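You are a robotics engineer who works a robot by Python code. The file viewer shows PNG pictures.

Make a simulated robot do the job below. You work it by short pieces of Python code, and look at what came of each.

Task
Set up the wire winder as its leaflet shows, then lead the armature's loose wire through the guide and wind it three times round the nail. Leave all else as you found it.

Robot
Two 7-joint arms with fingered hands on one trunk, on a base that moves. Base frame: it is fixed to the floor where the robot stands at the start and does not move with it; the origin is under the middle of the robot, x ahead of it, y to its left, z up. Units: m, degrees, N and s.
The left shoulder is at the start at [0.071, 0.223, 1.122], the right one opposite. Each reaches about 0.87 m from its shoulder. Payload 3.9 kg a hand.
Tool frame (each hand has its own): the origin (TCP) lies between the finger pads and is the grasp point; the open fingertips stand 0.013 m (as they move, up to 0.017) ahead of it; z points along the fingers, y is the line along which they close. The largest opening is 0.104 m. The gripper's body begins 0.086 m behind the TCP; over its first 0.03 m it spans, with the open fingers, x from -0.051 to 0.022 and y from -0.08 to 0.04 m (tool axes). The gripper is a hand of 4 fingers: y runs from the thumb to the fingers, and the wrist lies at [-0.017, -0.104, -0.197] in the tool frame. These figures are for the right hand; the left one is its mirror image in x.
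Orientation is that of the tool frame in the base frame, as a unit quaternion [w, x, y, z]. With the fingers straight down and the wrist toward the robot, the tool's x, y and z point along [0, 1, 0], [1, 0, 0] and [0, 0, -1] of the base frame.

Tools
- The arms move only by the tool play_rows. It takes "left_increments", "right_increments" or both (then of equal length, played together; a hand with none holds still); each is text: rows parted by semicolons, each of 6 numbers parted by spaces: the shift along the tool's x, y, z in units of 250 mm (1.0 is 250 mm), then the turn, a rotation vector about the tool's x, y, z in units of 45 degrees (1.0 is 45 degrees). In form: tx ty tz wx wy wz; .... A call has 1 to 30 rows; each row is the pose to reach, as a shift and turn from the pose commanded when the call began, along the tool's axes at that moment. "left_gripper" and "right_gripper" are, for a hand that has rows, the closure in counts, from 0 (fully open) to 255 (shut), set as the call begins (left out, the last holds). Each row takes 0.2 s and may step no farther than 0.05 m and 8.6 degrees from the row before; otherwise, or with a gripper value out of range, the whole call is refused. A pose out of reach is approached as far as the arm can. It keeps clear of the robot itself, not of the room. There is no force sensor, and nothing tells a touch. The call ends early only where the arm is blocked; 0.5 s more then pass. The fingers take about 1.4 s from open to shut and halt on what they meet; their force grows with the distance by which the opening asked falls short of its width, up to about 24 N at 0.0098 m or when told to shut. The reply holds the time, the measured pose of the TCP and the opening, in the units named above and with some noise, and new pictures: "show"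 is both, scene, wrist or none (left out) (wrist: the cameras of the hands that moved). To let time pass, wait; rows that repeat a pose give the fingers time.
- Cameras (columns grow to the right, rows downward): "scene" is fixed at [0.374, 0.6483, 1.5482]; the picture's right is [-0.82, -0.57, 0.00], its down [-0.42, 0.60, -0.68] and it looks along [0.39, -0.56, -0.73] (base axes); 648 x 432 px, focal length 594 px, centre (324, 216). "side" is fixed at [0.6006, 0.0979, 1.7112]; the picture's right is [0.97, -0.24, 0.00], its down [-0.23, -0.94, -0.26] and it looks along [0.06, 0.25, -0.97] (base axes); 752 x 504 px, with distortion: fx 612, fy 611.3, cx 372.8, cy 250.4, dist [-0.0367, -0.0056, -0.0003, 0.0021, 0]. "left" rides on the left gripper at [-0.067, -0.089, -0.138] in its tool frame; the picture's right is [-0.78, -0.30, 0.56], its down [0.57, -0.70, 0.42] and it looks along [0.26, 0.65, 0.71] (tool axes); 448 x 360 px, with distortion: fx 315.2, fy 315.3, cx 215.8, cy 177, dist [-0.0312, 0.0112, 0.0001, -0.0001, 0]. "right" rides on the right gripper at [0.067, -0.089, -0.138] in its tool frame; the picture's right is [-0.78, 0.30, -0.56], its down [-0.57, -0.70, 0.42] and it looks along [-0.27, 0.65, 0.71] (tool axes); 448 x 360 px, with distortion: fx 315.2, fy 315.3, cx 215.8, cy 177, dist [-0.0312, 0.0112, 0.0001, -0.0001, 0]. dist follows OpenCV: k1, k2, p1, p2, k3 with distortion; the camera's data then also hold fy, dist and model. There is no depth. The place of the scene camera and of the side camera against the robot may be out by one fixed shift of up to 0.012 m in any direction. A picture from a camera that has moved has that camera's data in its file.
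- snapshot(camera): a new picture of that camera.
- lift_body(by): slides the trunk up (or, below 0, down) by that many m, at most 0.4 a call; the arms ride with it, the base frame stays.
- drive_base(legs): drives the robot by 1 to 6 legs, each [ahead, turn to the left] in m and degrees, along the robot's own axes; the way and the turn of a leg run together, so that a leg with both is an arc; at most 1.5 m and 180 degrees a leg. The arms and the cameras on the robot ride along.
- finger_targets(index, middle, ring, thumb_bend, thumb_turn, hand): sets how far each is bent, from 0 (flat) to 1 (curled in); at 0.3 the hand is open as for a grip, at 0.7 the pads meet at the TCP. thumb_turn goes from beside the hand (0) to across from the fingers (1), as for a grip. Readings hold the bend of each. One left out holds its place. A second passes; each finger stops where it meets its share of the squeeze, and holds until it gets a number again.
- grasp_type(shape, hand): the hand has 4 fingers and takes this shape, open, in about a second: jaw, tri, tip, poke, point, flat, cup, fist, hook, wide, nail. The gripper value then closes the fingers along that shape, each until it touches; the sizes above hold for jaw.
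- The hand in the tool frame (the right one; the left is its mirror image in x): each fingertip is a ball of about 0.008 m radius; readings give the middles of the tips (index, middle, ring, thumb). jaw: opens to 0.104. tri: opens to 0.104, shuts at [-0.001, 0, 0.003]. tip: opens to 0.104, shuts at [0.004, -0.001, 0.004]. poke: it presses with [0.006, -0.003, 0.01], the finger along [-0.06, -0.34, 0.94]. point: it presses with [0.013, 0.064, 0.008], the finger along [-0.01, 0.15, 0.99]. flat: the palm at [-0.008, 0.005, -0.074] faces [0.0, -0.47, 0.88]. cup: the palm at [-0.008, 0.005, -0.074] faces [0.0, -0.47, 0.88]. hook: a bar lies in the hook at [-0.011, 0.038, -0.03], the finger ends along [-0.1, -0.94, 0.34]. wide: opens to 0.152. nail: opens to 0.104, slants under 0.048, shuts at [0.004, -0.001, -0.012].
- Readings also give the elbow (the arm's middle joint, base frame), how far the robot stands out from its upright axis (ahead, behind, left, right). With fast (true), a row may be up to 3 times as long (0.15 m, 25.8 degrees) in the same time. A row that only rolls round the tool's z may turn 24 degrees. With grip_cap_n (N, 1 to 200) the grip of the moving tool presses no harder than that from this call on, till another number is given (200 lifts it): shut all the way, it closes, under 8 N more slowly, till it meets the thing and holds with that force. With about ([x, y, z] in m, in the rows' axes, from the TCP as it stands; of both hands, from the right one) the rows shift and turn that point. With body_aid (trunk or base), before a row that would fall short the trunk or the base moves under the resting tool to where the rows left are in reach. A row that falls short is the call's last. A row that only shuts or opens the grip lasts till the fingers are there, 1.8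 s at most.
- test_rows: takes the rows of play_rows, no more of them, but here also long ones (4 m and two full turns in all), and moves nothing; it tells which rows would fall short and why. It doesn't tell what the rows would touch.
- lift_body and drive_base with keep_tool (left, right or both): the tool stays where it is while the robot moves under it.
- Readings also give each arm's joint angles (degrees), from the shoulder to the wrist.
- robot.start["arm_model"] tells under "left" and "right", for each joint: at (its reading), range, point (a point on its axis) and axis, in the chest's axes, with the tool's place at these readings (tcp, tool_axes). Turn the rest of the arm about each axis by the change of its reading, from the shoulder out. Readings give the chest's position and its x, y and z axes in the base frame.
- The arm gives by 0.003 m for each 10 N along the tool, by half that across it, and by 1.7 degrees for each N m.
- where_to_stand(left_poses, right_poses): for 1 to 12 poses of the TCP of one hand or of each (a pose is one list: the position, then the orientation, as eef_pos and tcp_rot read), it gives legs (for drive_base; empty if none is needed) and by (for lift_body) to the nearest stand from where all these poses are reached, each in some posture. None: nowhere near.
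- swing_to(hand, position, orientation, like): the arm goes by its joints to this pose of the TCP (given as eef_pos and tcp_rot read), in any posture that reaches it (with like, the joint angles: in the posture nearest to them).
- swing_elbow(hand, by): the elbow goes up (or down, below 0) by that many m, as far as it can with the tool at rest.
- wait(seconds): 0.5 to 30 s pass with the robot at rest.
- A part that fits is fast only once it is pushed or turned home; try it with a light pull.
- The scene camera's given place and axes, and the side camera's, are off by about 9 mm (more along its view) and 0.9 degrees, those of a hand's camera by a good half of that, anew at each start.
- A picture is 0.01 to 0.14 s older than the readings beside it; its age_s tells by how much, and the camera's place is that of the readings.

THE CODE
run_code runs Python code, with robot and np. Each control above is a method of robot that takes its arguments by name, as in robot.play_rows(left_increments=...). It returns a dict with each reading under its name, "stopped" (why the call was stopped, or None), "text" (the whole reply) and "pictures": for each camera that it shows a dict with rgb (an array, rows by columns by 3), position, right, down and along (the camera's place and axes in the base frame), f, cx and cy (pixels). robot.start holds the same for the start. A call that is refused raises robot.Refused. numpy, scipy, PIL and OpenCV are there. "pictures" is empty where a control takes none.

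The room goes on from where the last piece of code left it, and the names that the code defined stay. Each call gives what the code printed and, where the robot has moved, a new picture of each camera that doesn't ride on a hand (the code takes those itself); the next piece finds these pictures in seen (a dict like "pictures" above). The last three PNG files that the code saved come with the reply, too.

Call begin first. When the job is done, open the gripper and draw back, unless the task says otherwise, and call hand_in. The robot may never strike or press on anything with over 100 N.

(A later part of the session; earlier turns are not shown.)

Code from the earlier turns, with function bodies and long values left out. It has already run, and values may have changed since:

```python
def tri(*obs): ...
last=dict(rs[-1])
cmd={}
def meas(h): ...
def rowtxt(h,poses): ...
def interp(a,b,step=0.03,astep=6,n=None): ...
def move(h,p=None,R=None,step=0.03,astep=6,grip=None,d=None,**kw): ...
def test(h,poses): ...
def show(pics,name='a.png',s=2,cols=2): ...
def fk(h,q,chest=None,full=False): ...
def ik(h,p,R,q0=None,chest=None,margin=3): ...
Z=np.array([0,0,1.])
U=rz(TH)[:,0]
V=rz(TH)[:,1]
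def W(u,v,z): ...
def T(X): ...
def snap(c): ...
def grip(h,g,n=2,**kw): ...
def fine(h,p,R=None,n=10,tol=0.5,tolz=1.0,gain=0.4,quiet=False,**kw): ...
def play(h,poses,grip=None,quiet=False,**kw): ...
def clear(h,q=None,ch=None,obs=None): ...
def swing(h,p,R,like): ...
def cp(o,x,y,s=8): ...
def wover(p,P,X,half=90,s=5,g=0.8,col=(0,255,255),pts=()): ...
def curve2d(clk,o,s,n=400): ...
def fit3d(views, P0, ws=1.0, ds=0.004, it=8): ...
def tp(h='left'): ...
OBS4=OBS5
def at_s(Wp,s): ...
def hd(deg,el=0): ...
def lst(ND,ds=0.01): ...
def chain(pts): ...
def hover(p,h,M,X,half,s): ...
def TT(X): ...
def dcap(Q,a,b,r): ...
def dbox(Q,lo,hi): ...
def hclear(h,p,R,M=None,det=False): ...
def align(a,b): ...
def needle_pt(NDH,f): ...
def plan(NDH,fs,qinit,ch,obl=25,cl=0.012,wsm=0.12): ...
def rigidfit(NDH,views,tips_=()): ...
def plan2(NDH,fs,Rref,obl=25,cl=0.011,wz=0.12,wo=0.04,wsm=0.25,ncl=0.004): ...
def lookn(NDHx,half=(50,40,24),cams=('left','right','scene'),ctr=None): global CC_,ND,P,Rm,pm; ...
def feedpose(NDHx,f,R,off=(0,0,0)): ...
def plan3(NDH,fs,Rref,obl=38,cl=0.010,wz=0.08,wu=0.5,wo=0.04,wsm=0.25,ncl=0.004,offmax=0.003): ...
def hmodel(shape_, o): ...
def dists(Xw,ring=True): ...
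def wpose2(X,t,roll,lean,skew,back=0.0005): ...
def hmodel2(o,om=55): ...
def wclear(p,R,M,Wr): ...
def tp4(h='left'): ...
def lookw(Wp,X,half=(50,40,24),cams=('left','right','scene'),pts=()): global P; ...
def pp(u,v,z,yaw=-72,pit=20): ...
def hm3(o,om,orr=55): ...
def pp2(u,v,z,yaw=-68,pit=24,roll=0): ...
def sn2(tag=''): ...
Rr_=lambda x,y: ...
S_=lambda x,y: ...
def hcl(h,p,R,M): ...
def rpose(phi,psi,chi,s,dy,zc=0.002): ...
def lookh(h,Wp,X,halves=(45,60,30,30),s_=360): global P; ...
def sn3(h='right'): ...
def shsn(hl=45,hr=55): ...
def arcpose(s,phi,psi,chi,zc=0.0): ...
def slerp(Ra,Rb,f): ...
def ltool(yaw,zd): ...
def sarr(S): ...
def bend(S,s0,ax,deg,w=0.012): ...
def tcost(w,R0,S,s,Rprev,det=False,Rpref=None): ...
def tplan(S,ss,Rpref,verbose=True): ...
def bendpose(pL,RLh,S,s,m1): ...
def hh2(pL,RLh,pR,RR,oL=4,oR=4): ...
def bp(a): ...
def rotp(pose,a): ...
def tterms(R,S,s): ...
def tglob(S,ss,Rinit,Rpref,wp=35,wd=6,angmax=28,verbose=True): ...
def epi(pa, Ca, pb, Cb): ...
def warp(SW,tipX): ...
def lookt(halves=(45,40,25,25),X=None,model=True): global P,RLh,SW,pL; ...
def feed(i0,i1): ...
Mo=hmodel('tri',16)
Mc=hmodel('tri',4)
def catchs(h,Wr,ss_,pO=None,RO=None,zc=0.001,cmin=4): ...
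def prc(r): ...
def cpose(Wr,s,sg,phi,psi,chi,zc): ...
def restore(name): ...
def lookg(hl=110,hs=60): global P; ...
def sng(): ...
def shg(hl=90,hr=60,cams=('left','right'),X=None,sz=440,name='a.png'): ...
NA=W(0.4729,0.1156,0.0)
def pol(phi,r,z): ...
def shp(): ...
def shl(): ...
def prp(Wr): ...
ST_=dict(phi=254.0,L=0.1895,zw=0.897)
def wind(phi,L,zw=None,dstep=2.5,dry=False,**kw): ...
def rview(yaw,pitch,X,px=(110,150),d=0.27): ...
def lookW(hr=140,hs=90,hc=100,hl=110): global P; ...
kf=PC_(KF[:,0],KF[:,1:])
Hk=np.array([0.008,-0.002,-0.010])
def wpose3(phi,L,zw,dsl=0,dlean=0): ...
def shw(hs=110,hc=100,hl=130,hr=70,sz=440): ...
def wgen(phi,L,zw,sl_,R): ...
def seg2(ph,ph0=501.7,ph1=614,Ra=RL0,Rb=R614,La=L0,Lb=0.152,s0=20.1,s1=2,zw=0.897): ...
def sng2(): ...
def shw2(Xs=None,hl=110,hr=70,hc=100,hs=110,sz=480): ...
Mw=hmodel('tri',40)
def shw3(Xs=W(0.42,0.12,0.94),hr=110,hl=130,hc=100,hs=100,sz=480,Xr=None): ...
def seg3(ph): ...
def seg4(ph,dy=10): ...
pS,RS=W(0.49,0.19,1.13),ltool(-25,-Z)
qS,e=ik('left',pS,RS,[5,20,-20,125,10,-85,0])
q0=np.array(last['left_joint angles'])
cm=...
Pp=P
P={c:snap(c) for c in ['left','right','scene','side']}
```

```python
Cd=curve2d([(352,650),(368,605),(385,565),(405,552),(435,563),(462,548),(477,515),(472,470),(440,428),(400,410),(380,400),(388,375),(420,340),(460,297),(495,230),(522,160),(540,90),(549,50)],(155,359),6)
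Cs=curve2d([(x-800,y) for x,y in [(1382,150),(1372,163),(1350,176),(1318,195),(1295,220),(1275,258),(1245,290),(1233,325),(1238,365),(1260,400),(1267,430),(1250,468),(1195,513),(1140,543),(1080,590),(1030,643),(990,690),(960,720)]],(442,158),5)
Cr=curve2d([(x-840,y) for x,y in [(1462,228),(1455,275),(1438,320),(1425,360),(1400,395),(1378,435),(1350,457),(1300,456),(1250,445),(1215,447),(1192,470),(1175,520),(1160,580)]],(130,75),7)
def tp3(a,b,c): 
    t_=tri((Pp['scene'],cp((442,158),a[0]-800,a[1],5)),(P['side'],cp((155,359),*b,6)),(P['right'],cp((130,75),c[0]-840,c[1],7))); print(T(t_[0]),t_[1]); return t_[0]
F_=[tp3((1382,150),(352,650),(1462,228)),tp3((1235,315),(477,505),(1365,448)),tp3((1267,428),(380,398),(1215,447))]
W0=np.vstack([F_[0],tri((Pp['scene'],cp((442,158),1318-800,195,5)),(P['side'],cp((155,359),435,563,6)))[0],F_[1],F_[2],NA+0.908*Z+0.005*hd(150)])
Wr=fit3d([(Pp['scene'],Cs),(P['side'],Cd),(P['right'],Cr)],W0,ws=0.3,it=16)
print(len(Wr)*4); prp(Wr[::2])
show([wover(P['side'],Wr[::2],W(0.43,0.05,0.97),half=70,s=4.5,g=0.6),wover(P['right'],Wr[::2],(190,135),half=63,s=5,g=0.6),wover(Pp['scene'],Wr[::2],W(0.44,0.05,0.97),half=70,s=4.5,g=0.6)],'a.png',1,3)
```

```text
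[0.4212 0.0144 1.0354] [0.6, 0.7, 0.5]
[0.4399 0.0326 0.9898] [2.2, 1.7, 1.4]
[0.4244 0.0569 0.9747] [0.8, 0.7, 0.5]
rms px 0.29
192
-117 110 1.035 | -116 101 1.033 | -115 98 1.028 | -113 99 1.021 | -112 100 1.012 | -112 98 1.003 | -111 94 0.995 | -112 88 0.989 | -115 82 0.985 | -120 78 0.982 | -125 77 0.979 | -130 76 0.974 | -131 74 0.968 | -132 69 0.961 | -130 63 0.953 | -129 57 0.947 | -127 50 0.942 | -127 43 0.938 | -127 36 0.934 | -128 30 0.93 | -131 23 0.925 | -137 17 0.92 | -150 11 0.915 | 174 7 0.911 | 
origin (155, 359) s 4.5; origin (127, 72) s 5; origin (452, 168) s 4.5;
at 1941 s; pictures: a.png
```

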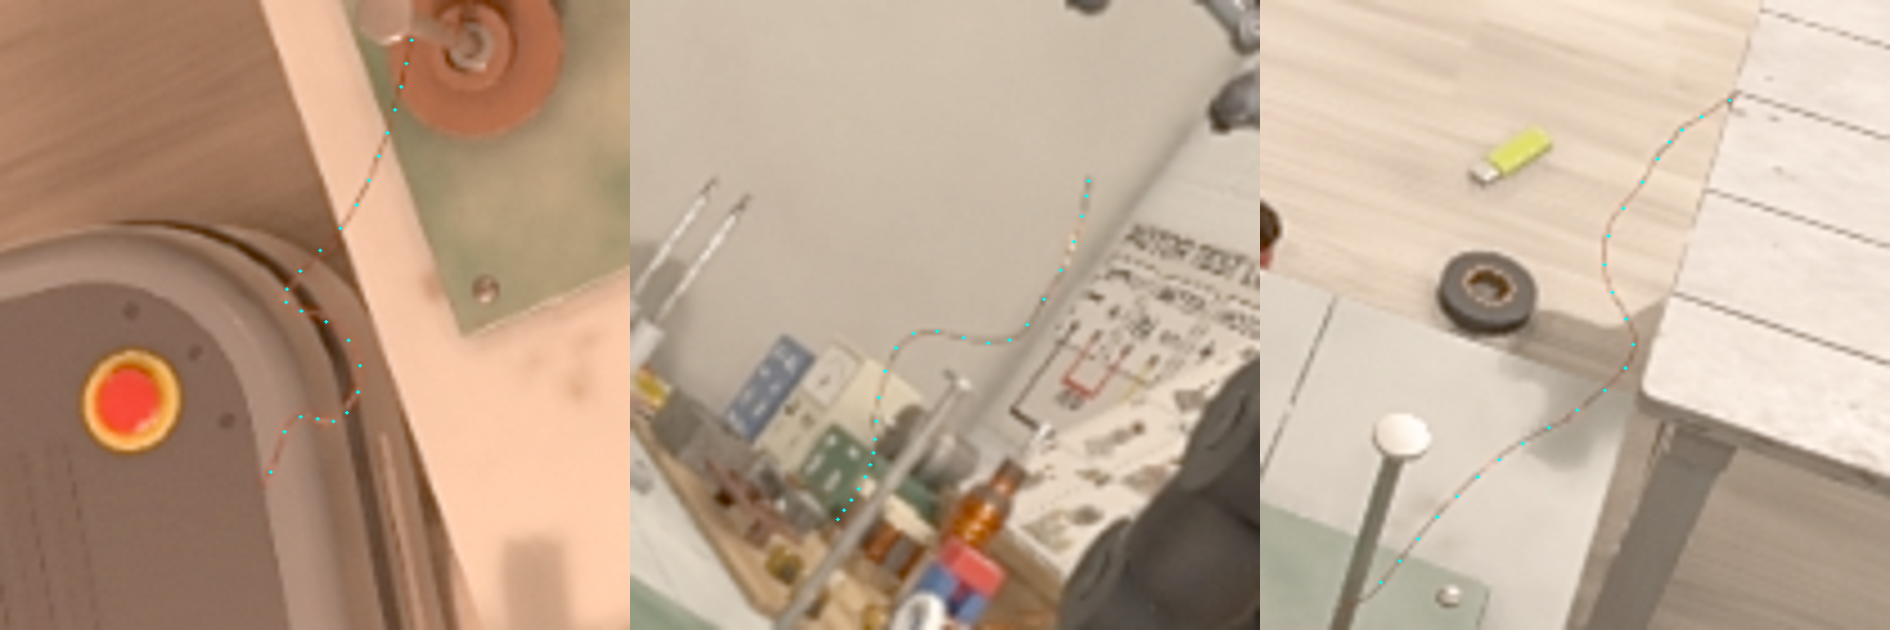

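```python
for s in (0.062,0.070):
  for ph in (-30,-15,0,15,30):
    for psi in (-15,0):
      for chi in (0,10):
        p,R=cpose(Wr,s,1,ph,psi,chi,-0.0015); q,e=ik('left',p,R,[5,15,-40,105,-10,-80,70]); dt=R.T@(NA+0.911*Z-p); dt/=np.linalg.norm(dt)
        print(s,ph,psi,chi,T(p),'y',T(R[:,1]).round(2),'z',T(R[:,2]).round(2),np.round(q),round(e,1),'wc',round(min(wclear(p-k*0.01*R[:,2],R,Mo,Wr) for k in range(8))*1000,1),'clr',round(hclear('left',p,R,Mo)*1000),'al',round(np.degrees(np.arctan2(dt[0],dt[1]))),'gam',round(np.degrees(np.arccos(dt[2]))))
```

```text
0.062 -30 -15 0 [0.4406 0.0356 0.9864] y [0.75 0.61 0.25] z [ 0.57 -0.4  -0.72] [-31.  11. -37. 109. -75. -41. 126.] 0.0 wc 5.8 clr 34 al 60 gam 69
0.062 -30 -15 10 [0.4405 0.0358 0.9863] y [0.75 0.61 0.25] z [ 0.5  -0.28 -0.82] [-20.  19. -48. 111. -60. -63. 118.] 0.0 wc 6.0 clr 38 al 57 gam 61
0.062 -30 0 0 [0.4406 0.0356 0.9864] y [0.81 0.41 0.41] z [ 0.57 -0.4  -0.72] [-23.  27. -43. 109. -76. -43. 131.] 0.0 wc 7.2 clr 36 al 75 gam 69
0.062 -30 0 10 [0.4406 0.0358 0.9863] y [0.81 0.41 0.41] z [ 0.54 -0.25 -0.8 ] [-15.  30. -52. 111. -64. -61. 119.] 0.0 wc 7.3 clr 44 al 74 gam 60
0.062 -15 -15 0 [0.4403 0.0355 0.9863] y [0.87 0.5  0.06] z [ 0.34 -0.5  -0.8 ] [-27.  17. -39. 119. -41. -47. 100.] 0.0 wc 6.3 clr 27 al 55 gam 74
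0.062 -15 -15 10 [0.4402 0.0357 0.9862] y [0.87 0.5  0.06] z [ 0.27 -0.36 -0.89] [-19.  20. -43. 120. -38. -64.  97.] 0.0 wc 5.6 clr 33 al 53 gam 66
0.062 -15 0 0 [0.4403 0.0355 0.9863] y [0.93 0.29 0.21] z [ 0.34 -0.5  -0.8 ] [-31.  16. -34. 118. -41. -32.  86.] 0.0 wc 7.2 clr 27 al 70 gam 74
0.062 -15 0 10 [0.4402 0.0357 0.9862] y [0.93 0.29 0.21] z [ 0.31 -0.35 -0.88] [-21.  26. -43. 119. -42. -52.  93.] 0.0 wc 7.3 clr 35 al 69 gam 65
0.062 0 -15 0 [0.4399 0.0354 0.9863] y [ 0.92  0.36 -0.15] z [ 0.09 -0.56 -0.83] [-22.  18. -34. 125. -12. -58.  79.] 0.0 wc 6.0 clr 18 al 51 gam 80
0.062 0 -15 10 [0.4398 0.0356 0.9861] y [ 0.92  0.36 -0.15] z [ 0.02 -0.42 -0.91] [-14.  20. -38. 124. -14. -71.  80.] 0.0 wc 5.3 clr 25 al 50 gam 72
0.062 0 0 0 [0.4399 0.0354 0.9863] y [0.99 0.16 0.  ] z [ 0.09 -0.56 -0.83] [-22.  26. -34. 125.  -7. -46.  70.] 0.0 wc 7.2 clr 19 al 66 gam 80
0.062 0 0 10 [0.4399 0.0356 0.9861] y [0.99 0.16 0.  ] z [ 0.06 -0.4  -0.91] [-17.  26. -38. 125. -13. -58.  71.] 0.0 wc 7.3 clr 27 al 65 gam 71
0.062 15 -15 0 [0.4395 0.0353 0.9863] y [ 0.91  0.22 -0.35] z [-0.17 -0.58 -0.8 ] [-14.  18. -27. 125.  11. -72.  67.] 0.0 wc 5.8 clr 12 al 50 gam 86
0.062 15 -15 10 [0.4394 0.0356 0.9862] y [ 0.91  0.22 -0.35] z [-0.23 -0.43 -0.87] [ -9.  17. -30. 123.   7. -83.  65.] 0.0 wc 5.2 clr 18 al 49 gam 78
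0.062 15 0 0 [0.4395 0.0353 0.9863] y [ 0.98  0.01 -0.21] z [-0.17 -0.58 -0.8 ] [-15.  26. -27. 126.  20. -60.  56.] 0.0 wc 7.2 clr 15 al 65 gam 86
0.062 15 0 10 [0.4395 0.0356 0.9862] y [ 0.98  0.01 -0.21] z [-0.19 -0.43 -0.88] [-11.  26. -31. 125.  12. -69.  57.] 0.0 wc 7.2 clr 23 al 64 gam 77
0.062 30 -15 0 [0.4391 0.0354 0.9864] y [ 0.84  0.07 -0.54] z [-0.42 -0.56 -0.72] [ -6.  14. -19. 119.  27. -87.  57.] 0.0 wc 5.8 clr 8 al 49 gam 92
0.062 30 -15 10 [0.4391 0.0356 0.9863] y [ 0.84  0.07 -0.54] z [-0.47 -0.41 -0.78] [ -1.  15. -23. 117.  23. -94.  56.] 0.0 wc 5.3 clr 15 al 49 gam 85
0.062 30 0 0 [0.4391 0.0354 0.9864] y [ 0.9  -0.14 -0.41] z [-0.42 -0.56 -0.72] [ -8.  19. -18. 120.  37. -78.  43.] 0.0 wc 7.3 clr 14 al 64 gam 92
0.062 30 0 10 [0.4391 0.0356 0.9863] y [ 0.9  -0.14 -0.41] z [-0.43 -0.41 -0.8 ] [ -4.  21. -23. 120.  30. -83.  45.] 0.0 wc 7.2 clr 22 al 64 gam 83
0.07 -30 -15 0 [0.4384 0.0428 0.9828] y [0.54 0.77 0.33] z [ 0.61 -0.08 -0.79] [-13.  15. -53. 103. -66. -83. 130.] 0.0 wc 6.2 clr 38 al 51 gam 48
0.07 -30 -15 10 [0.4383 0.043  0.9827] y [0.54 0.77 0.33] z [ 0.5   0.03 -0.87] [ -8.  12. -54. 102. -59. -93. 120.] 0.0 wc 6.0 clr 39 al 44 gam 41
0.07 -30 0 0 [0.4384 0.0428 0.9828] y [0.67 0.59 0.46] z [ 0.61 -0.08 -0.79] [-11.  23. -56. 104. -67. -78. 124.] 0.0 wc 7.2 clr 39 al 66 gam 48
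0.07 -30 0 10 [0.4383 0.043  0.9828] y [0.67 0.59 0.46] z [ 0.53  0.06 -0.85] [ -5.  21. -60. 103. -60. -91. 115.] 0.0 wc 7.3 clr 41 al 61 gam 39
0.07 -15 -15 0 [0.4382 0.0426 0.9827] y [0.67 0.73 0.12] z [ 0.41 -0.23 -0.88] [-15.  17. -49. 113. -50. -78. 116.] 0.0 wc 6.3 clr 30 al 40 gam 56
0.07 -15 -15 10 [0.438  0.0428 0.9826] y [0.67 0.73 0.12] z [ 0.3  -0.12 -0.95] [-10.  13. -50. 111. -45. -90. 107.] 0.0 wc 5.8 clr 32 al 34 gam 50
0.07 -15 0 0 [0.4382 0.0426 0.9827] y [0.8  0.54 0.24] z [ 0.41 -0.23 -0.88] [-15.  25. -51. 115. -51. -70. 111.] 0.0 wc 7.2 clr 34 al 55 gam 56
0.07 -15 0 10 [0.438  0.0428 0.9826] y [0.8  0.54 0.24] z [ 0.33 -0.09 -0.94] [-10.  21. -52. 113. -47. -82. 102.] 0.0 wc 7.3 clr 36 al 51 gam 48
0.07 0 -15 0 [0.4378 0.0424 0.9827] y [ 0.74  0.66 -0.11] z [ 0.19 -0.36 -0.91] [-17.  13. -41. 119. -32. -77.  98.] 0.0 wc 6.2 clr 20 al 33 gam 65
0.07 0 -15 10 [0.4377 0.0426 0.9826] y [ 0.74  0.66 -0.11] z [ 0.08 -0.24 -0.97] [-10.  11. -42. 117. -29. -90.  92.] 0.0 wc 5.7 clr 23 al 29 gam 60
0.07 0 0 0 [0.4378 0.0424 0.9827] y [0.88 0.47 0.  ] z [ 0.19 -0.36 -0.91] [-18.  21. -42. 122. -30. -67.  92.] 0.0 wc 7.3 clr 26 al 48 gam 65
0.07 0 0 10 [0.4377 0.0426 0.9826] y [0.88 0.47 0.  ] z [ 0.12 -0.22 -0.97] [-12.  19. -45. 120. -29. -80.  87.] 0.0 wc 7.2 clr 30 al 45 gam 58
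0.07 15 -15 0 [0.4375 0.0423 0.9827] y [ 0.76  0.55 -0.33] z [-0.04 -0.47 -0.88] [-13.  11. -33. 122. -11. -84.  85.] 0.0 wc 6.2 clr 11 al 29 gam 76
0.07 15 -15 10 [0.4373 0.0424 0.9826] y [ 0.76  0.55 -0.33] z [-0.15 -0.35 -0.93] [ -7.   9. -34. 119. -11. -95.  81.] 0.0 wc 3.8 clr 15 al 27 gam 71
0.07 15 0 0 [0.4375 0.0423 0.9827] y [ 0.9   0.36 -0.24] z [-0.04 -0.47 -0.88] [-15.  20. -34. 125.  -6. -72.  77.] 0.0 wc 7.3 clr 16 al 44 gam 76
0.07 15 0 10 [0.4374 0.0425 0.9826] y [ 0.9   0.36 -0.24] z [-0.12 -0.33 -0.94] [ -9.  19. -37. 123.  -8. -84.  75.] 0.0 wc 7.2 clr 21 al 42 gam 69
0.07 30 -15 0 [0.4371 0.0421 0.9828] y [ 0.72  0.42 -0.55] z [-0.28 -0.55 -0.79] [ -8.  10. -24. 120.   8. -93.  76.] 0.0 wc 6.0 clr 7 al 28 gam 87
0.07 30 -15 10 [0.437  0.0423 0.9828] y [ 0.72  0.42 -0.55] z [-0.38 -0.41 -0.83] [  -0.   13.  -28.  117.   11. -101.   77.] 0.0 wc 4.9 clr 12 al 27 gam 82
0.07 30 0 0 [0.4371 0.0421 0.9828] y [ 0.86  0.22 -0.46] z [-0.28 -0.55 -0.79] [-11.  15. -24. 123.  15. -82.  65.] 0.0 wc 7.2 clr 5 al 43 gam 87
0.07 30 0 10 [0.437  0.0424 0.9828] y [ 0.86  0.22 -0.46] z [-0.35 -0.4  -0.85] [ -5.  16. -28. 121.  12. -91.  64.] 0.0 wc 7.1 clr 10 al 42 gam 80
at 1941 s; pictures: none, as the robot has not moved
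```

```python
pC,RC=cpose(Wr,0.069,1,-8,0,5,-0.0015)
print(T(pC),T(RC[:,1]).round(2),T(RC[:,2]).round(2))
pH=pC-0.11*RC[:,2]+np.array([0,0,0.005])
path=interp(cmd['left'],(pH,RC),0.02,4)
print(len(path),'clr',min(hclear('left',p,R,Mw) for p,R in path),'wc',min(wclear(p,R,Mw,Wr) for p,R in path),'hh',hh2(pC,RC,*meas('right'),16,20))
print([round(wclear(pC-k*0.01*RC[:,2],RC,Mo,Wr)*1000,1) for k in range(11)])
t_=test('left',path+[(pC,RC)])
if 'every' in t_['text'].split('\n')[0]:
    r=play('left',path,grip=205)
    r=move('left',pC-0.06*RC[:,2],RC,step=0.02)
    P0={c:snap(c) for c in ['left','right','scene','side']}
    r=move('left',pC-0.025*RC[:,2],RC,step=0.015); print(np.round(last['left_joint angles']))
    P={c:snap(c) for c in ['left','right','scene','side']}
    X=at_s(Wr,0.07)[0]
    show([wover(p_[c],Wr[::2],X,half=h_,s=320/h_,g=0.6) for p_ in (P0,P) for c,h_ in (('left',90),('right',55),('scene',55))],'a.png',1,3)
```

```text
[0.4384 0.0418 0.983 ] [0.87 0.48 0.13] [ 0.27 -0.25 -0.93]
15 clr 0.10302892749504594 wc 0.06623244606442907 hh 212
[np.float64(7.2), np.float64(7.5), np.float64(12.5), np.float64(16.5), np.float64(18.0), np.float64(18.7), np.float64(21.8), np.float64(27.0), np.float64(34.0), np.float64(42.0), np.float64(50.4)]
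left hand would fall short: row 12 (row 12: the arm would meet the robot's body; short by 0.009 m and 3.0 degrees; another posture of the arm reaches the last pose; with body_aid the robot looks for a place from which the rows are in reach)
left fingertips at the last pose, as now bent (base frame): [[0.462, 0.117, 0.987], [0.451, 0.134, 0.98], [0.391, 0.135, 1.022], [0.402, 0.084, 0.976]]
at 1941 s; pictures: scene, side
```

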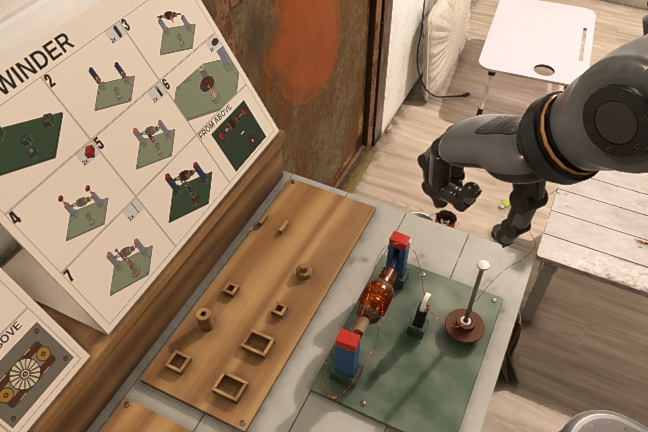

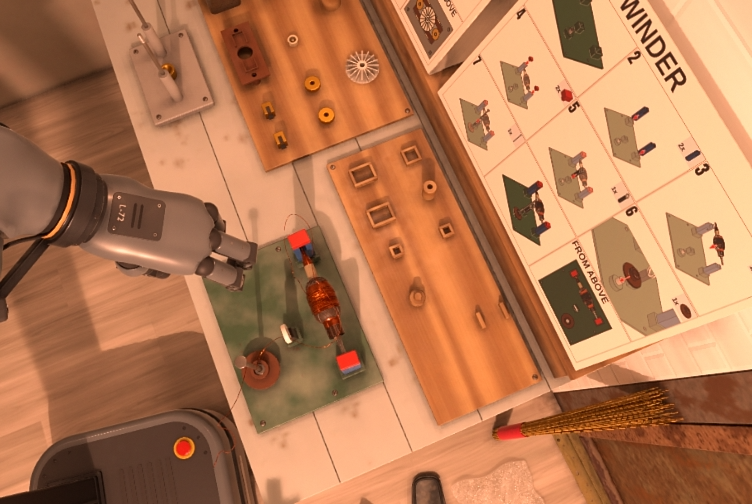

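```python
for (s,ph,psi,chi) in ((0.069,-8,0,5),(0.069,0,0,8),(0.067,0,5,8),(0.069,8,5,10)):
    p_,R_=cpose(Wr,s,1,ph,psi,chi,-0.0015)
    for back,up in ((0.04,0.035),(0.03,0.03)):
        pH=p_-back*R_[:,2]+up*Z+0.012*U
        pM=pH+0.06*U+0.03*V+0.02*Z
        path=interp(cmd['left'],(pM,R_),0.03,6); path+=interp(path[-1],(pH,R_),0.03,6); path+=interp(path[-1],(p_-0.02*R_[:,2],R_),0.02,6)+[(p_,R_)]
        t_=robot.test_rows(left_increments=rowtxt('left',path))['text'].split('\n')[0]
        print(s,ph,psi,chi,back,len(path),t_[:110],'wc',round(min(wclear(p,R,Mo,Wr) for p,R in path[:-2])*1000),'clr',round(min(hclear('left',p,R,Mo) for p,R in path)*1000))
```

```text
0.069 -8 0 5 0.04 17 every row is in reach wc 8 clr 32
0.069 -8 0 5 0.03 17 every row is in reach wc 7 clr 32
0.069 0 0 8 0.04 16 every row is in reach wc 9 clr 30
0.069 0 0 8 0.03 16 every row is in reach wc 7 clr 30
0.067 0 5 8 0.04 15 every row is in reach wc 11 clr 30
0.067 0 5 8 0.03 15 every row is in reach wc 8 clr 30
0.069 8 5 10 0.04 15 every row is in reach wc 11 clr 27
0.069 8 5 10 0.03 15 every row is in reach wc 9 clr 27
at 1941 s; pictures: scene, side
```

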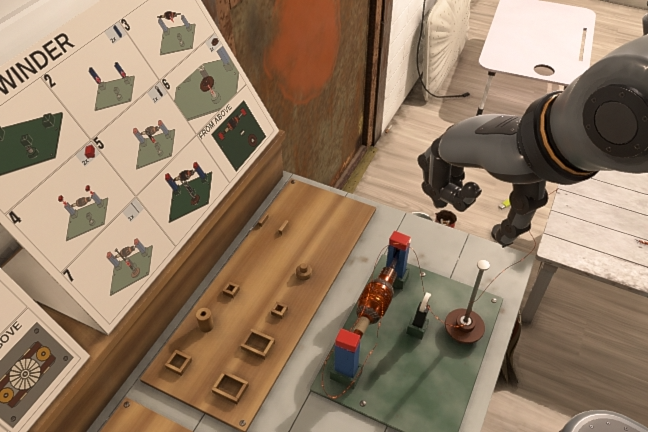

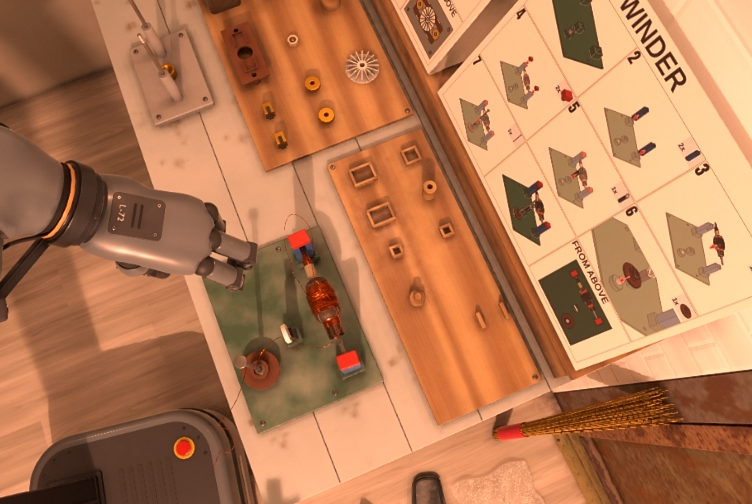

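```python
pC,RC=cpose(Wr,0.068,1,-3,3,7,-0.0015)
pH=pC-0.055*RC[:,2]+0.015*Z+0.008*U; pM=pH+0.06*U+0.035*V+0.025*Z
path=interp(cmd['left'],(pM,RC),0.025,5); path+=interp(path[-1],(pH,RC),0.02,5); tail=interp(path[-1],(pC-0.025*RC[:,2],RC),0.012,5)
t_=robot.test_rows(left_increments=rowtxt('left',path+tail+[(pC,RC)]))['text'].split('\n')[0]
print(t_[:200],[round(wclear(p,R,Mo,Wr)*1000) for p,R in path+tail])
if 'every' in t_:
    grip('left',200,3)
    r=play('left',path)
    P0={c:snap(c) for c in ['left','right','scene','side']}
    r=play('left',tail); print(np.round(last['left_joint angles']))
    P={c:snap(c) for c in ['left','right','scene','side']}
    X=at_s(Wr,0.07)[0]
    show([wover(p_[c],Wr[::2],X,half=h_,s=320/h_,g=0.6) for p_ in (P0,P) for c,h_ in (('left',90),('right',55),('scene',55))],'a.png',1,3)
```

```text
every row is in reach [174, 167, 159, 148, 138, 127, 117, 107, 98, 89, 80, 63, 46, 31, 20, 15, 13, 15, 15]
left uvz [0.438  0.0561 1.05  ] err mm [ 1.4 -0.2 -0.1] deg [ 0.  -0.4 -0. ] w 0.023
left uvz [0.4352 0.0485 1.0074] err mm [1.1 0.6 0.5] deg [ 0.  -0.4 -0. ] w 0.023
[-22.  13. -39. 125. -34. -66.  74.]
origin (165, 193) s 3.5555555555555554; origin (142, 85) s 5.818181818181818; origin (473, 173) s 5.818181818181818; origin (137, 158) s 3.5555555555555554; origin (142, 85) s 5.818181818181818; origin (473, 173) s 5.818181818181818;
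at 1948 s; pictures: scene, side, a.png
```

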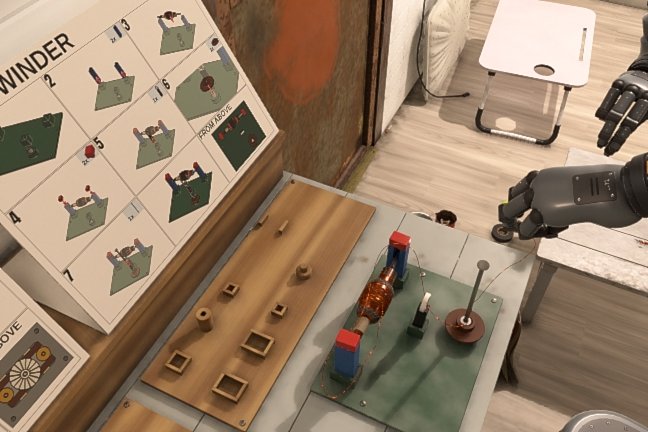

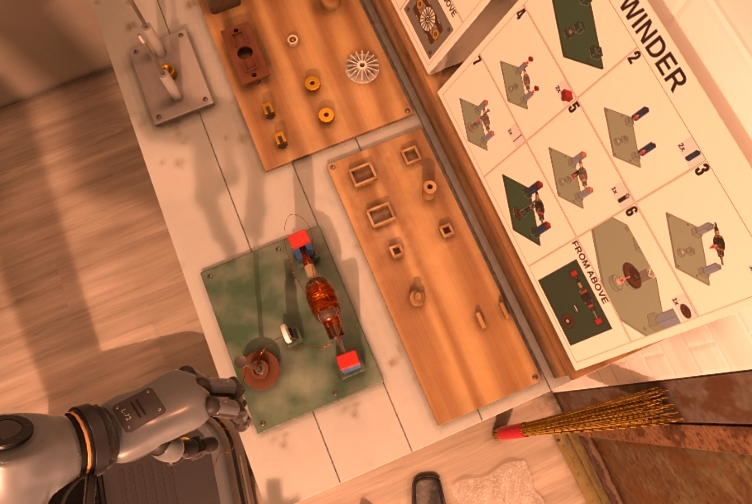

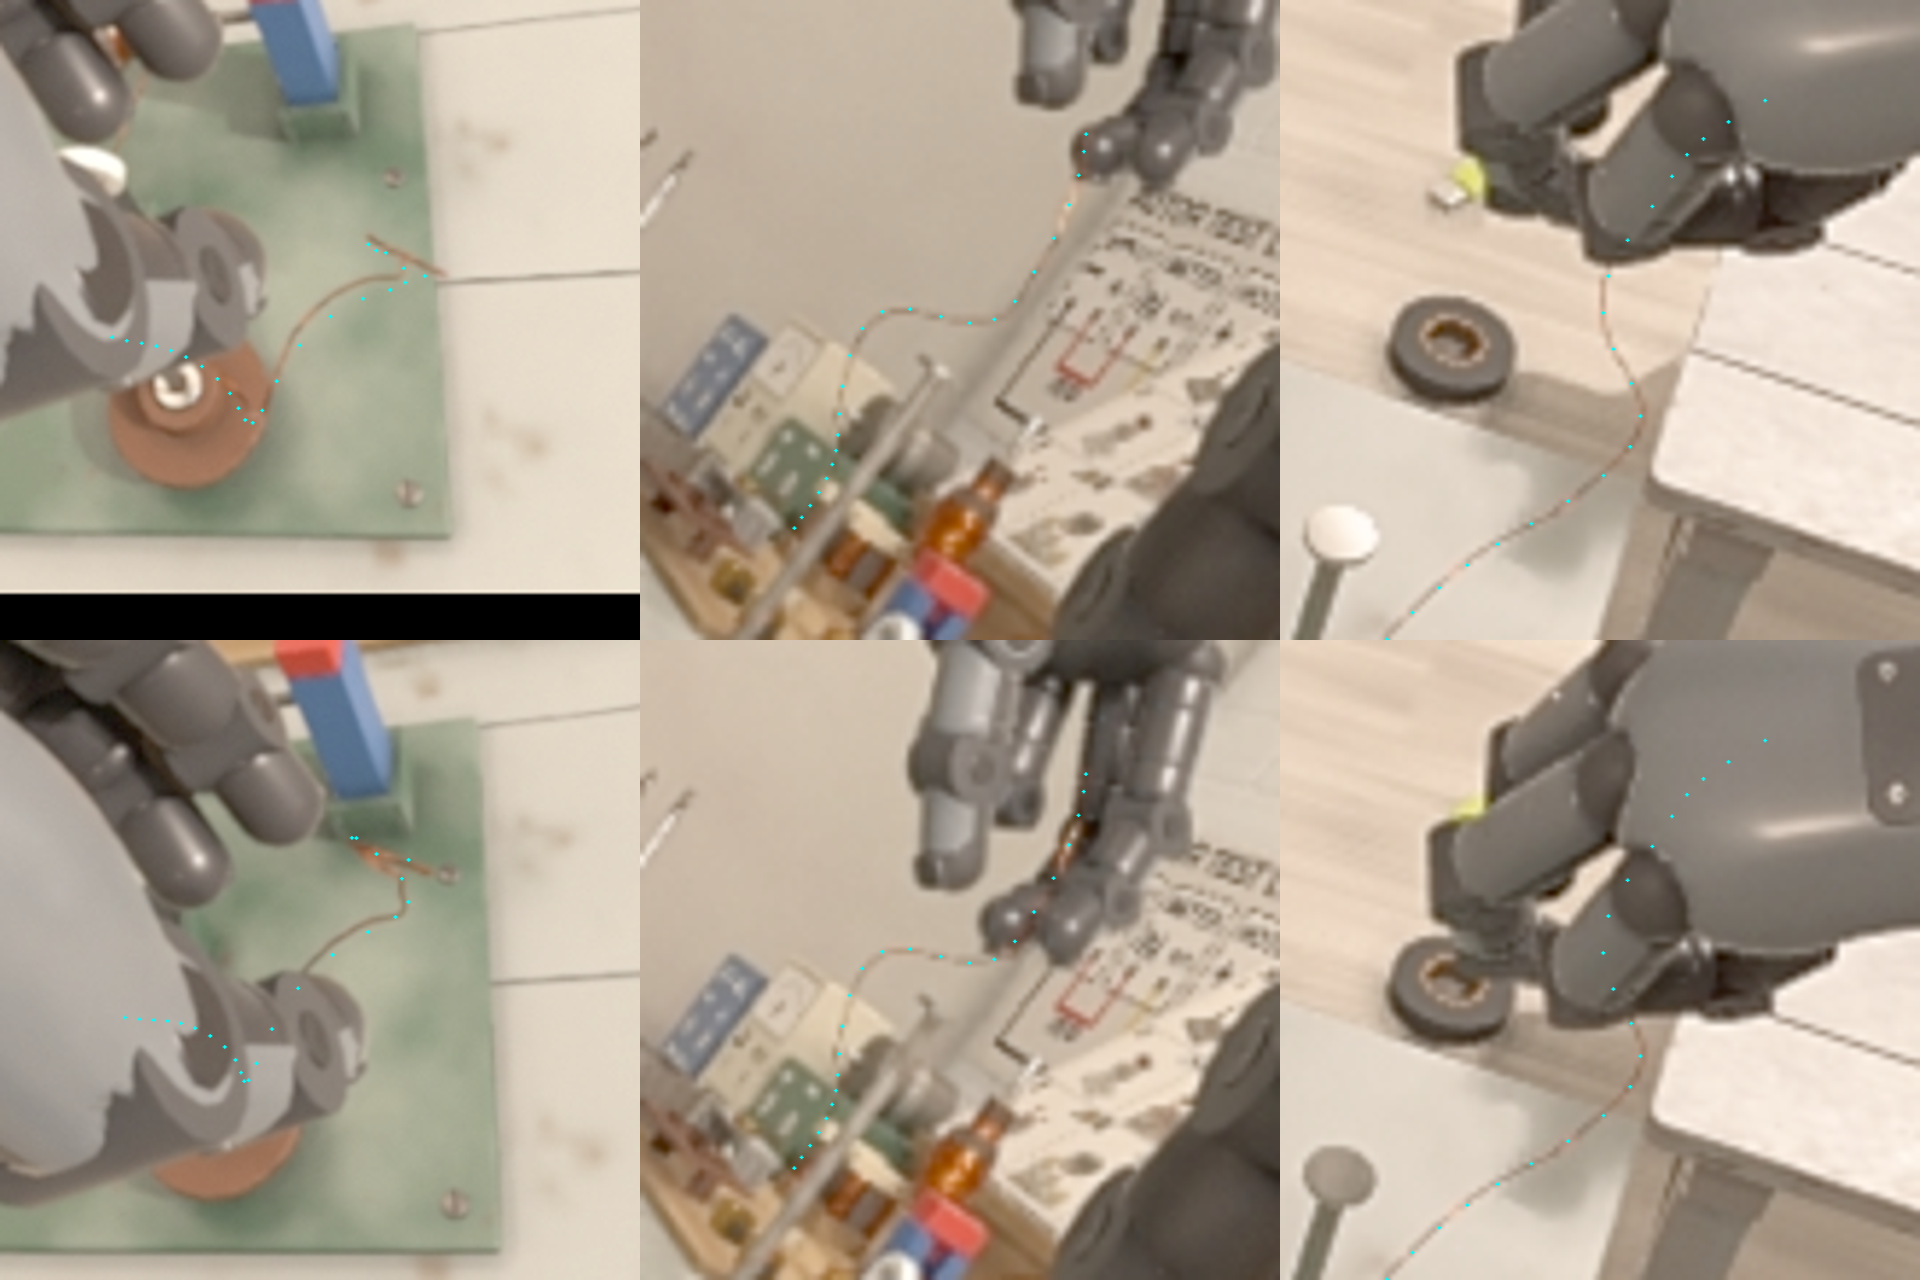

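```python
r=move('left',pC-0.01*RC[:,2],RC,step=0.008)
r=fine('left',pC,RC,step=0.005)
P0={c:snap(c) for c in ['left','right']}
print(grip('left',238,3,grip_cap_n=6)[0],tp())
print(grip('left',255,3)[0],tp())
P1={c:snap(c) for c in ['left','right']}
pL,RL0=cmd['left']; zw=0.911
L0=np.linalg.norm(pL+RL0@Hk-(NA+zw*Z)); d_=T(pL)-T(NA+zw*Z); ph0=np.degrees(np.arctan2(d_[1],d_[0]))%360+720; s0=np.degrees(np.arctan2(d_[2],np.hypot(*d_[:2]))); print(L0,ph0,s0,wgen(ph0,L0,zw,s0,RL0)[2])
Rb=wpose3(1062,0.11,zw,dsl=9,dlean=3)[1]; sb=kf(342)[1]+9
kw2=dict(ph0=ph0,ph1=1062,Ra=RL0,Rb=Rb,La=L0,Lb=0.112,s0=s0,s1=sb,zw=zw)
phs=np.linspace(ph0,1062,37); path=[seg2(ph,**kw2)[:2] for ph in phs[1:]]
for ph in phs[::6]: print(round(ph),seg2(ph,**kw2)[2],hclear('left',*seg2(ph,**kw2)[:2],Mc,True),hh2(*seg2(ph,**kw2)[:2],*meas('right'),4,20))
t_=robot.test_rows(left_increments=rowtxt('left',path[:30]))['text'].split('\n')[0]; print(t_[:200])
if 'every' in t_: r=play('left',path[:9]); print(tp())
P={c:snap(c) for c in ['left','right']}
show([wover(p_[c],None,X,half=h_,s=320/h_,g=0.6) for c,h_,X in (('left',90,(230,205)),('right',60,(195,140))) for p_ in (P0,P1,P)],'a.png',1,3)
```

```text
left uvz [0.4386 0.0434 0.9924] err mm [ 1.7 -0.3 -0.3] deg [ 0.  -0.4 -0. ] w 0.023
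left uvz [0.4386 0.0403 0.9822] off [-0.1 -0.6 -1.1] [-0.15 -0.21 -0.08] w 0.023 it 9
0.0069 [[-8.2, 10.4, 3.9], [11.7, 11.4, 3.8], [-0.2, -13.4, 2.5]]
0.0 [[-7.7, 5.0, 3.7], [10.4, 2.7, 3.4], [0.9, -4.9, 1.6]]
0.11093408020546443 964.5903118736512 40.92713096142806 {'al': 54, 'gam': 61, 'r': 83, 'z': 0.983}
965 {'al': 54, 'gam': 61, 'r': 83, 'z': 0.983} {'arm': 160, 'post': 135, 'nail': 32, 'plate': 131, 'guide': 129} 224
981 {'al': 62, 'gam': 62, 'r': 85, 'z': 0.983} {'arm': 145, 'post': 119, 'nail': 33, 'plate': 132, 'guide': 124} 210
997 {'al': 71, 'gam': 60, 'r': 86, 'z': 0.983} {'arm': 130, 'post': 100, 'nail': 38, 'plate': 132, 'guide': 118} 205
1013 {'al': 80, 'gam': 57, 'r': 86, 'z': 0.982} {'arm': 113, 'post': 82, 'nail': 47, 'plate': 132, 'guide': 110} 211
1030 {'al': 91, 'gam': 54, 'r': 87, 'z': 0.981} {'arm': 96, 'post': 65, 'nail': 54, 'plate': 132, 'guide': 99} 225
1046 {'al': 104, 'gam': 49, 'r': 87, 'z': 0.98} {'arm': 83, 'post': 52, 'nail': 58, 'plate': 132, 'guide': 87} 245
1062 {'al': 118, 'gam': 44, 'r': 86, 'z': 0.979} {'arm': 77, 'post': 48, 'nail': 58, 'plate': 132, 'guide': 76} 266
every row is in reach
left uvz [0.4728 0.0316 0.9823] err mm [ 1.5  1.1 -0.5] deg [ 0.2 -0.4  0.1] w 0.0
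[[-7.7, 5.0, 3.7], [10.4, 2.7, 3.4], [0.9, -4.9, 1.6]]
origin (140, 115) s 3.5555555555555554; origin (140, 115) s 3.5555555555555554; origin (140, 115) s 3.5555555555555554; origin (135, 80) s 5.333333333333333; origin (135, 80) s 5.333333333333333; origin (135, 80) s 5.333333333333333;
at 1958 s; pictures: scene, side, a.png
```

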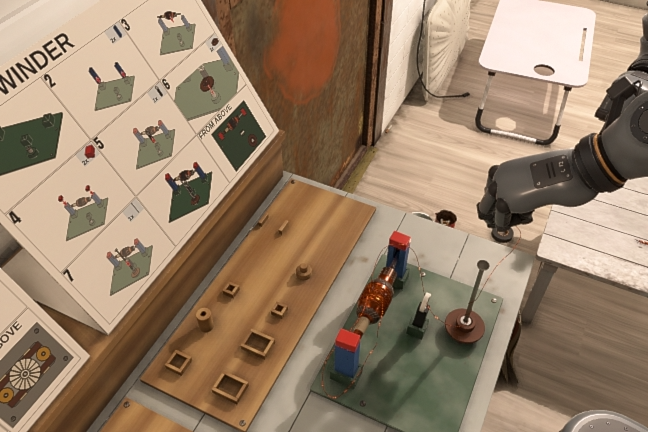

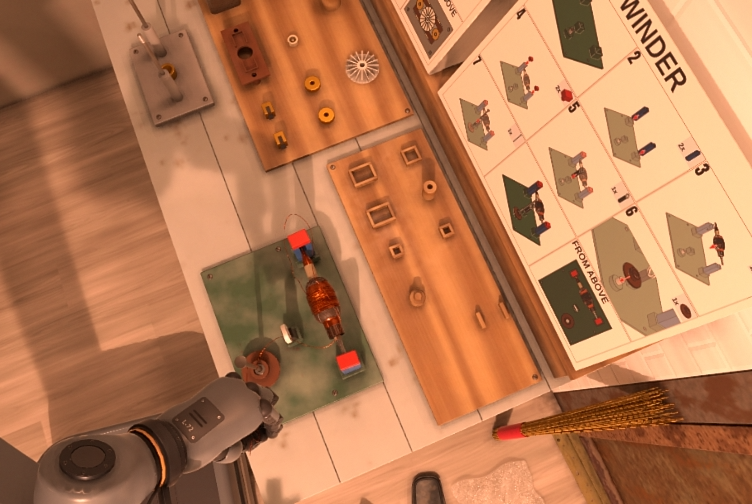

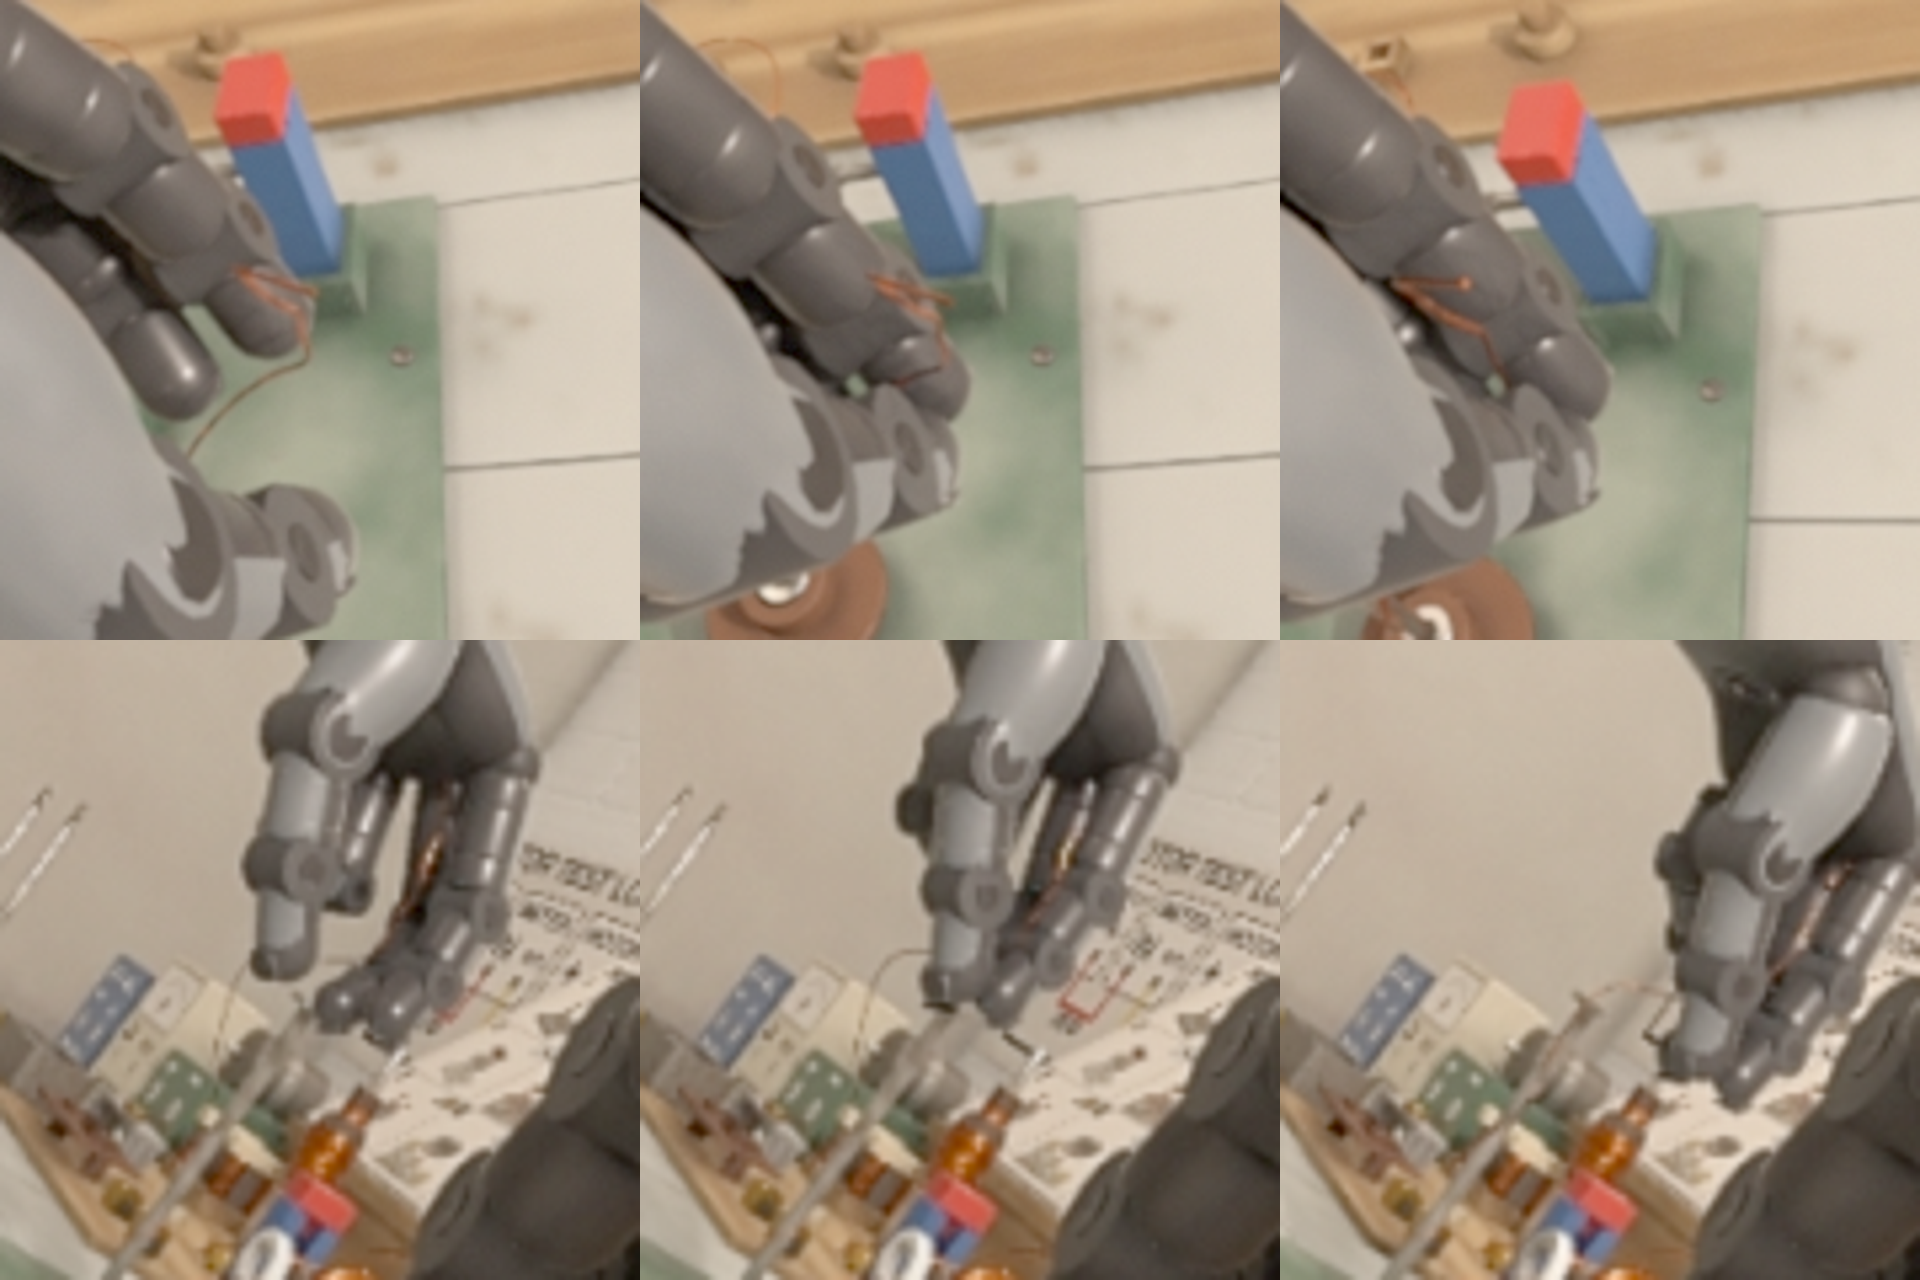

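```python
SN=[]
for a,b in ((9,18),(18,27),(27,36)):
    t_=robot.test_rows(left_increments=rowtxt('left',path[a:b]))['text'].split('\n')[0]
    if 'every' not in t_: print(t_); break
    r=play('left',path[a:b]); print(tp(),np.round(last['left_joint angles'])); sng2()
ST_.update(phi=1062,L=0.112,zw=0.911)
shw2(hl=100,hc=80,hs=90)
```

```text
left uvz [0.5087 0.0361 0.9825] err mm [ 1.7 -0.2  0.6] deg [ 0.1 -0.5  0.1] w 0.0
[[-7.7, 5.0, 3.7], [10.4, 2.7, 3.4], [0.9, -4.9, 1.6]] [  5.  14. -42. 106. -22. -90.  86.]
left uvz [0.5374 0.058  0.9809] err mm [0.4 0.9 0.5] deg [ 0.4 -0.5  0. ] w 0.0
[[-7.7, 5.0, 3.7], [10.4, 2.7, 3.4], [0.9, -4.9, 1.6]] [ 13.  13. -39.  98. -17. -97.  85.]
left uvz [0.5555 0.0904 0.9797] err mm [1.  1.3 0.3] deg [-0.  -0.6  0.1] w 0.0
[[-7.7, 5.0, 3.7], [10.4, 2.7, 3.4], [0.9, -4.9, 1.6]] [  17.   12.  -34.   92.  -15. -103.   83.]
origin (97, 113) s 3.4285714285714284; origin (140, 125) s 2.4; origin (381, 184) s 3.0; origin (185, 286) s 2.6666666666666665; origin (97, 112) s 3.4285714285714284; origin (140, 125) s 2.4; origin (381, 184) s 3.0; origin (185, 286) s 2.6666666666666665; origin (97, 113) s 3.4285714285714284; origin (140, 125) s 2.4; origin (381, 184) s 3.0; origin (185, 286) s 2.6666666666666665;
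at 1965 s; pictures: scene, side, a.png
```

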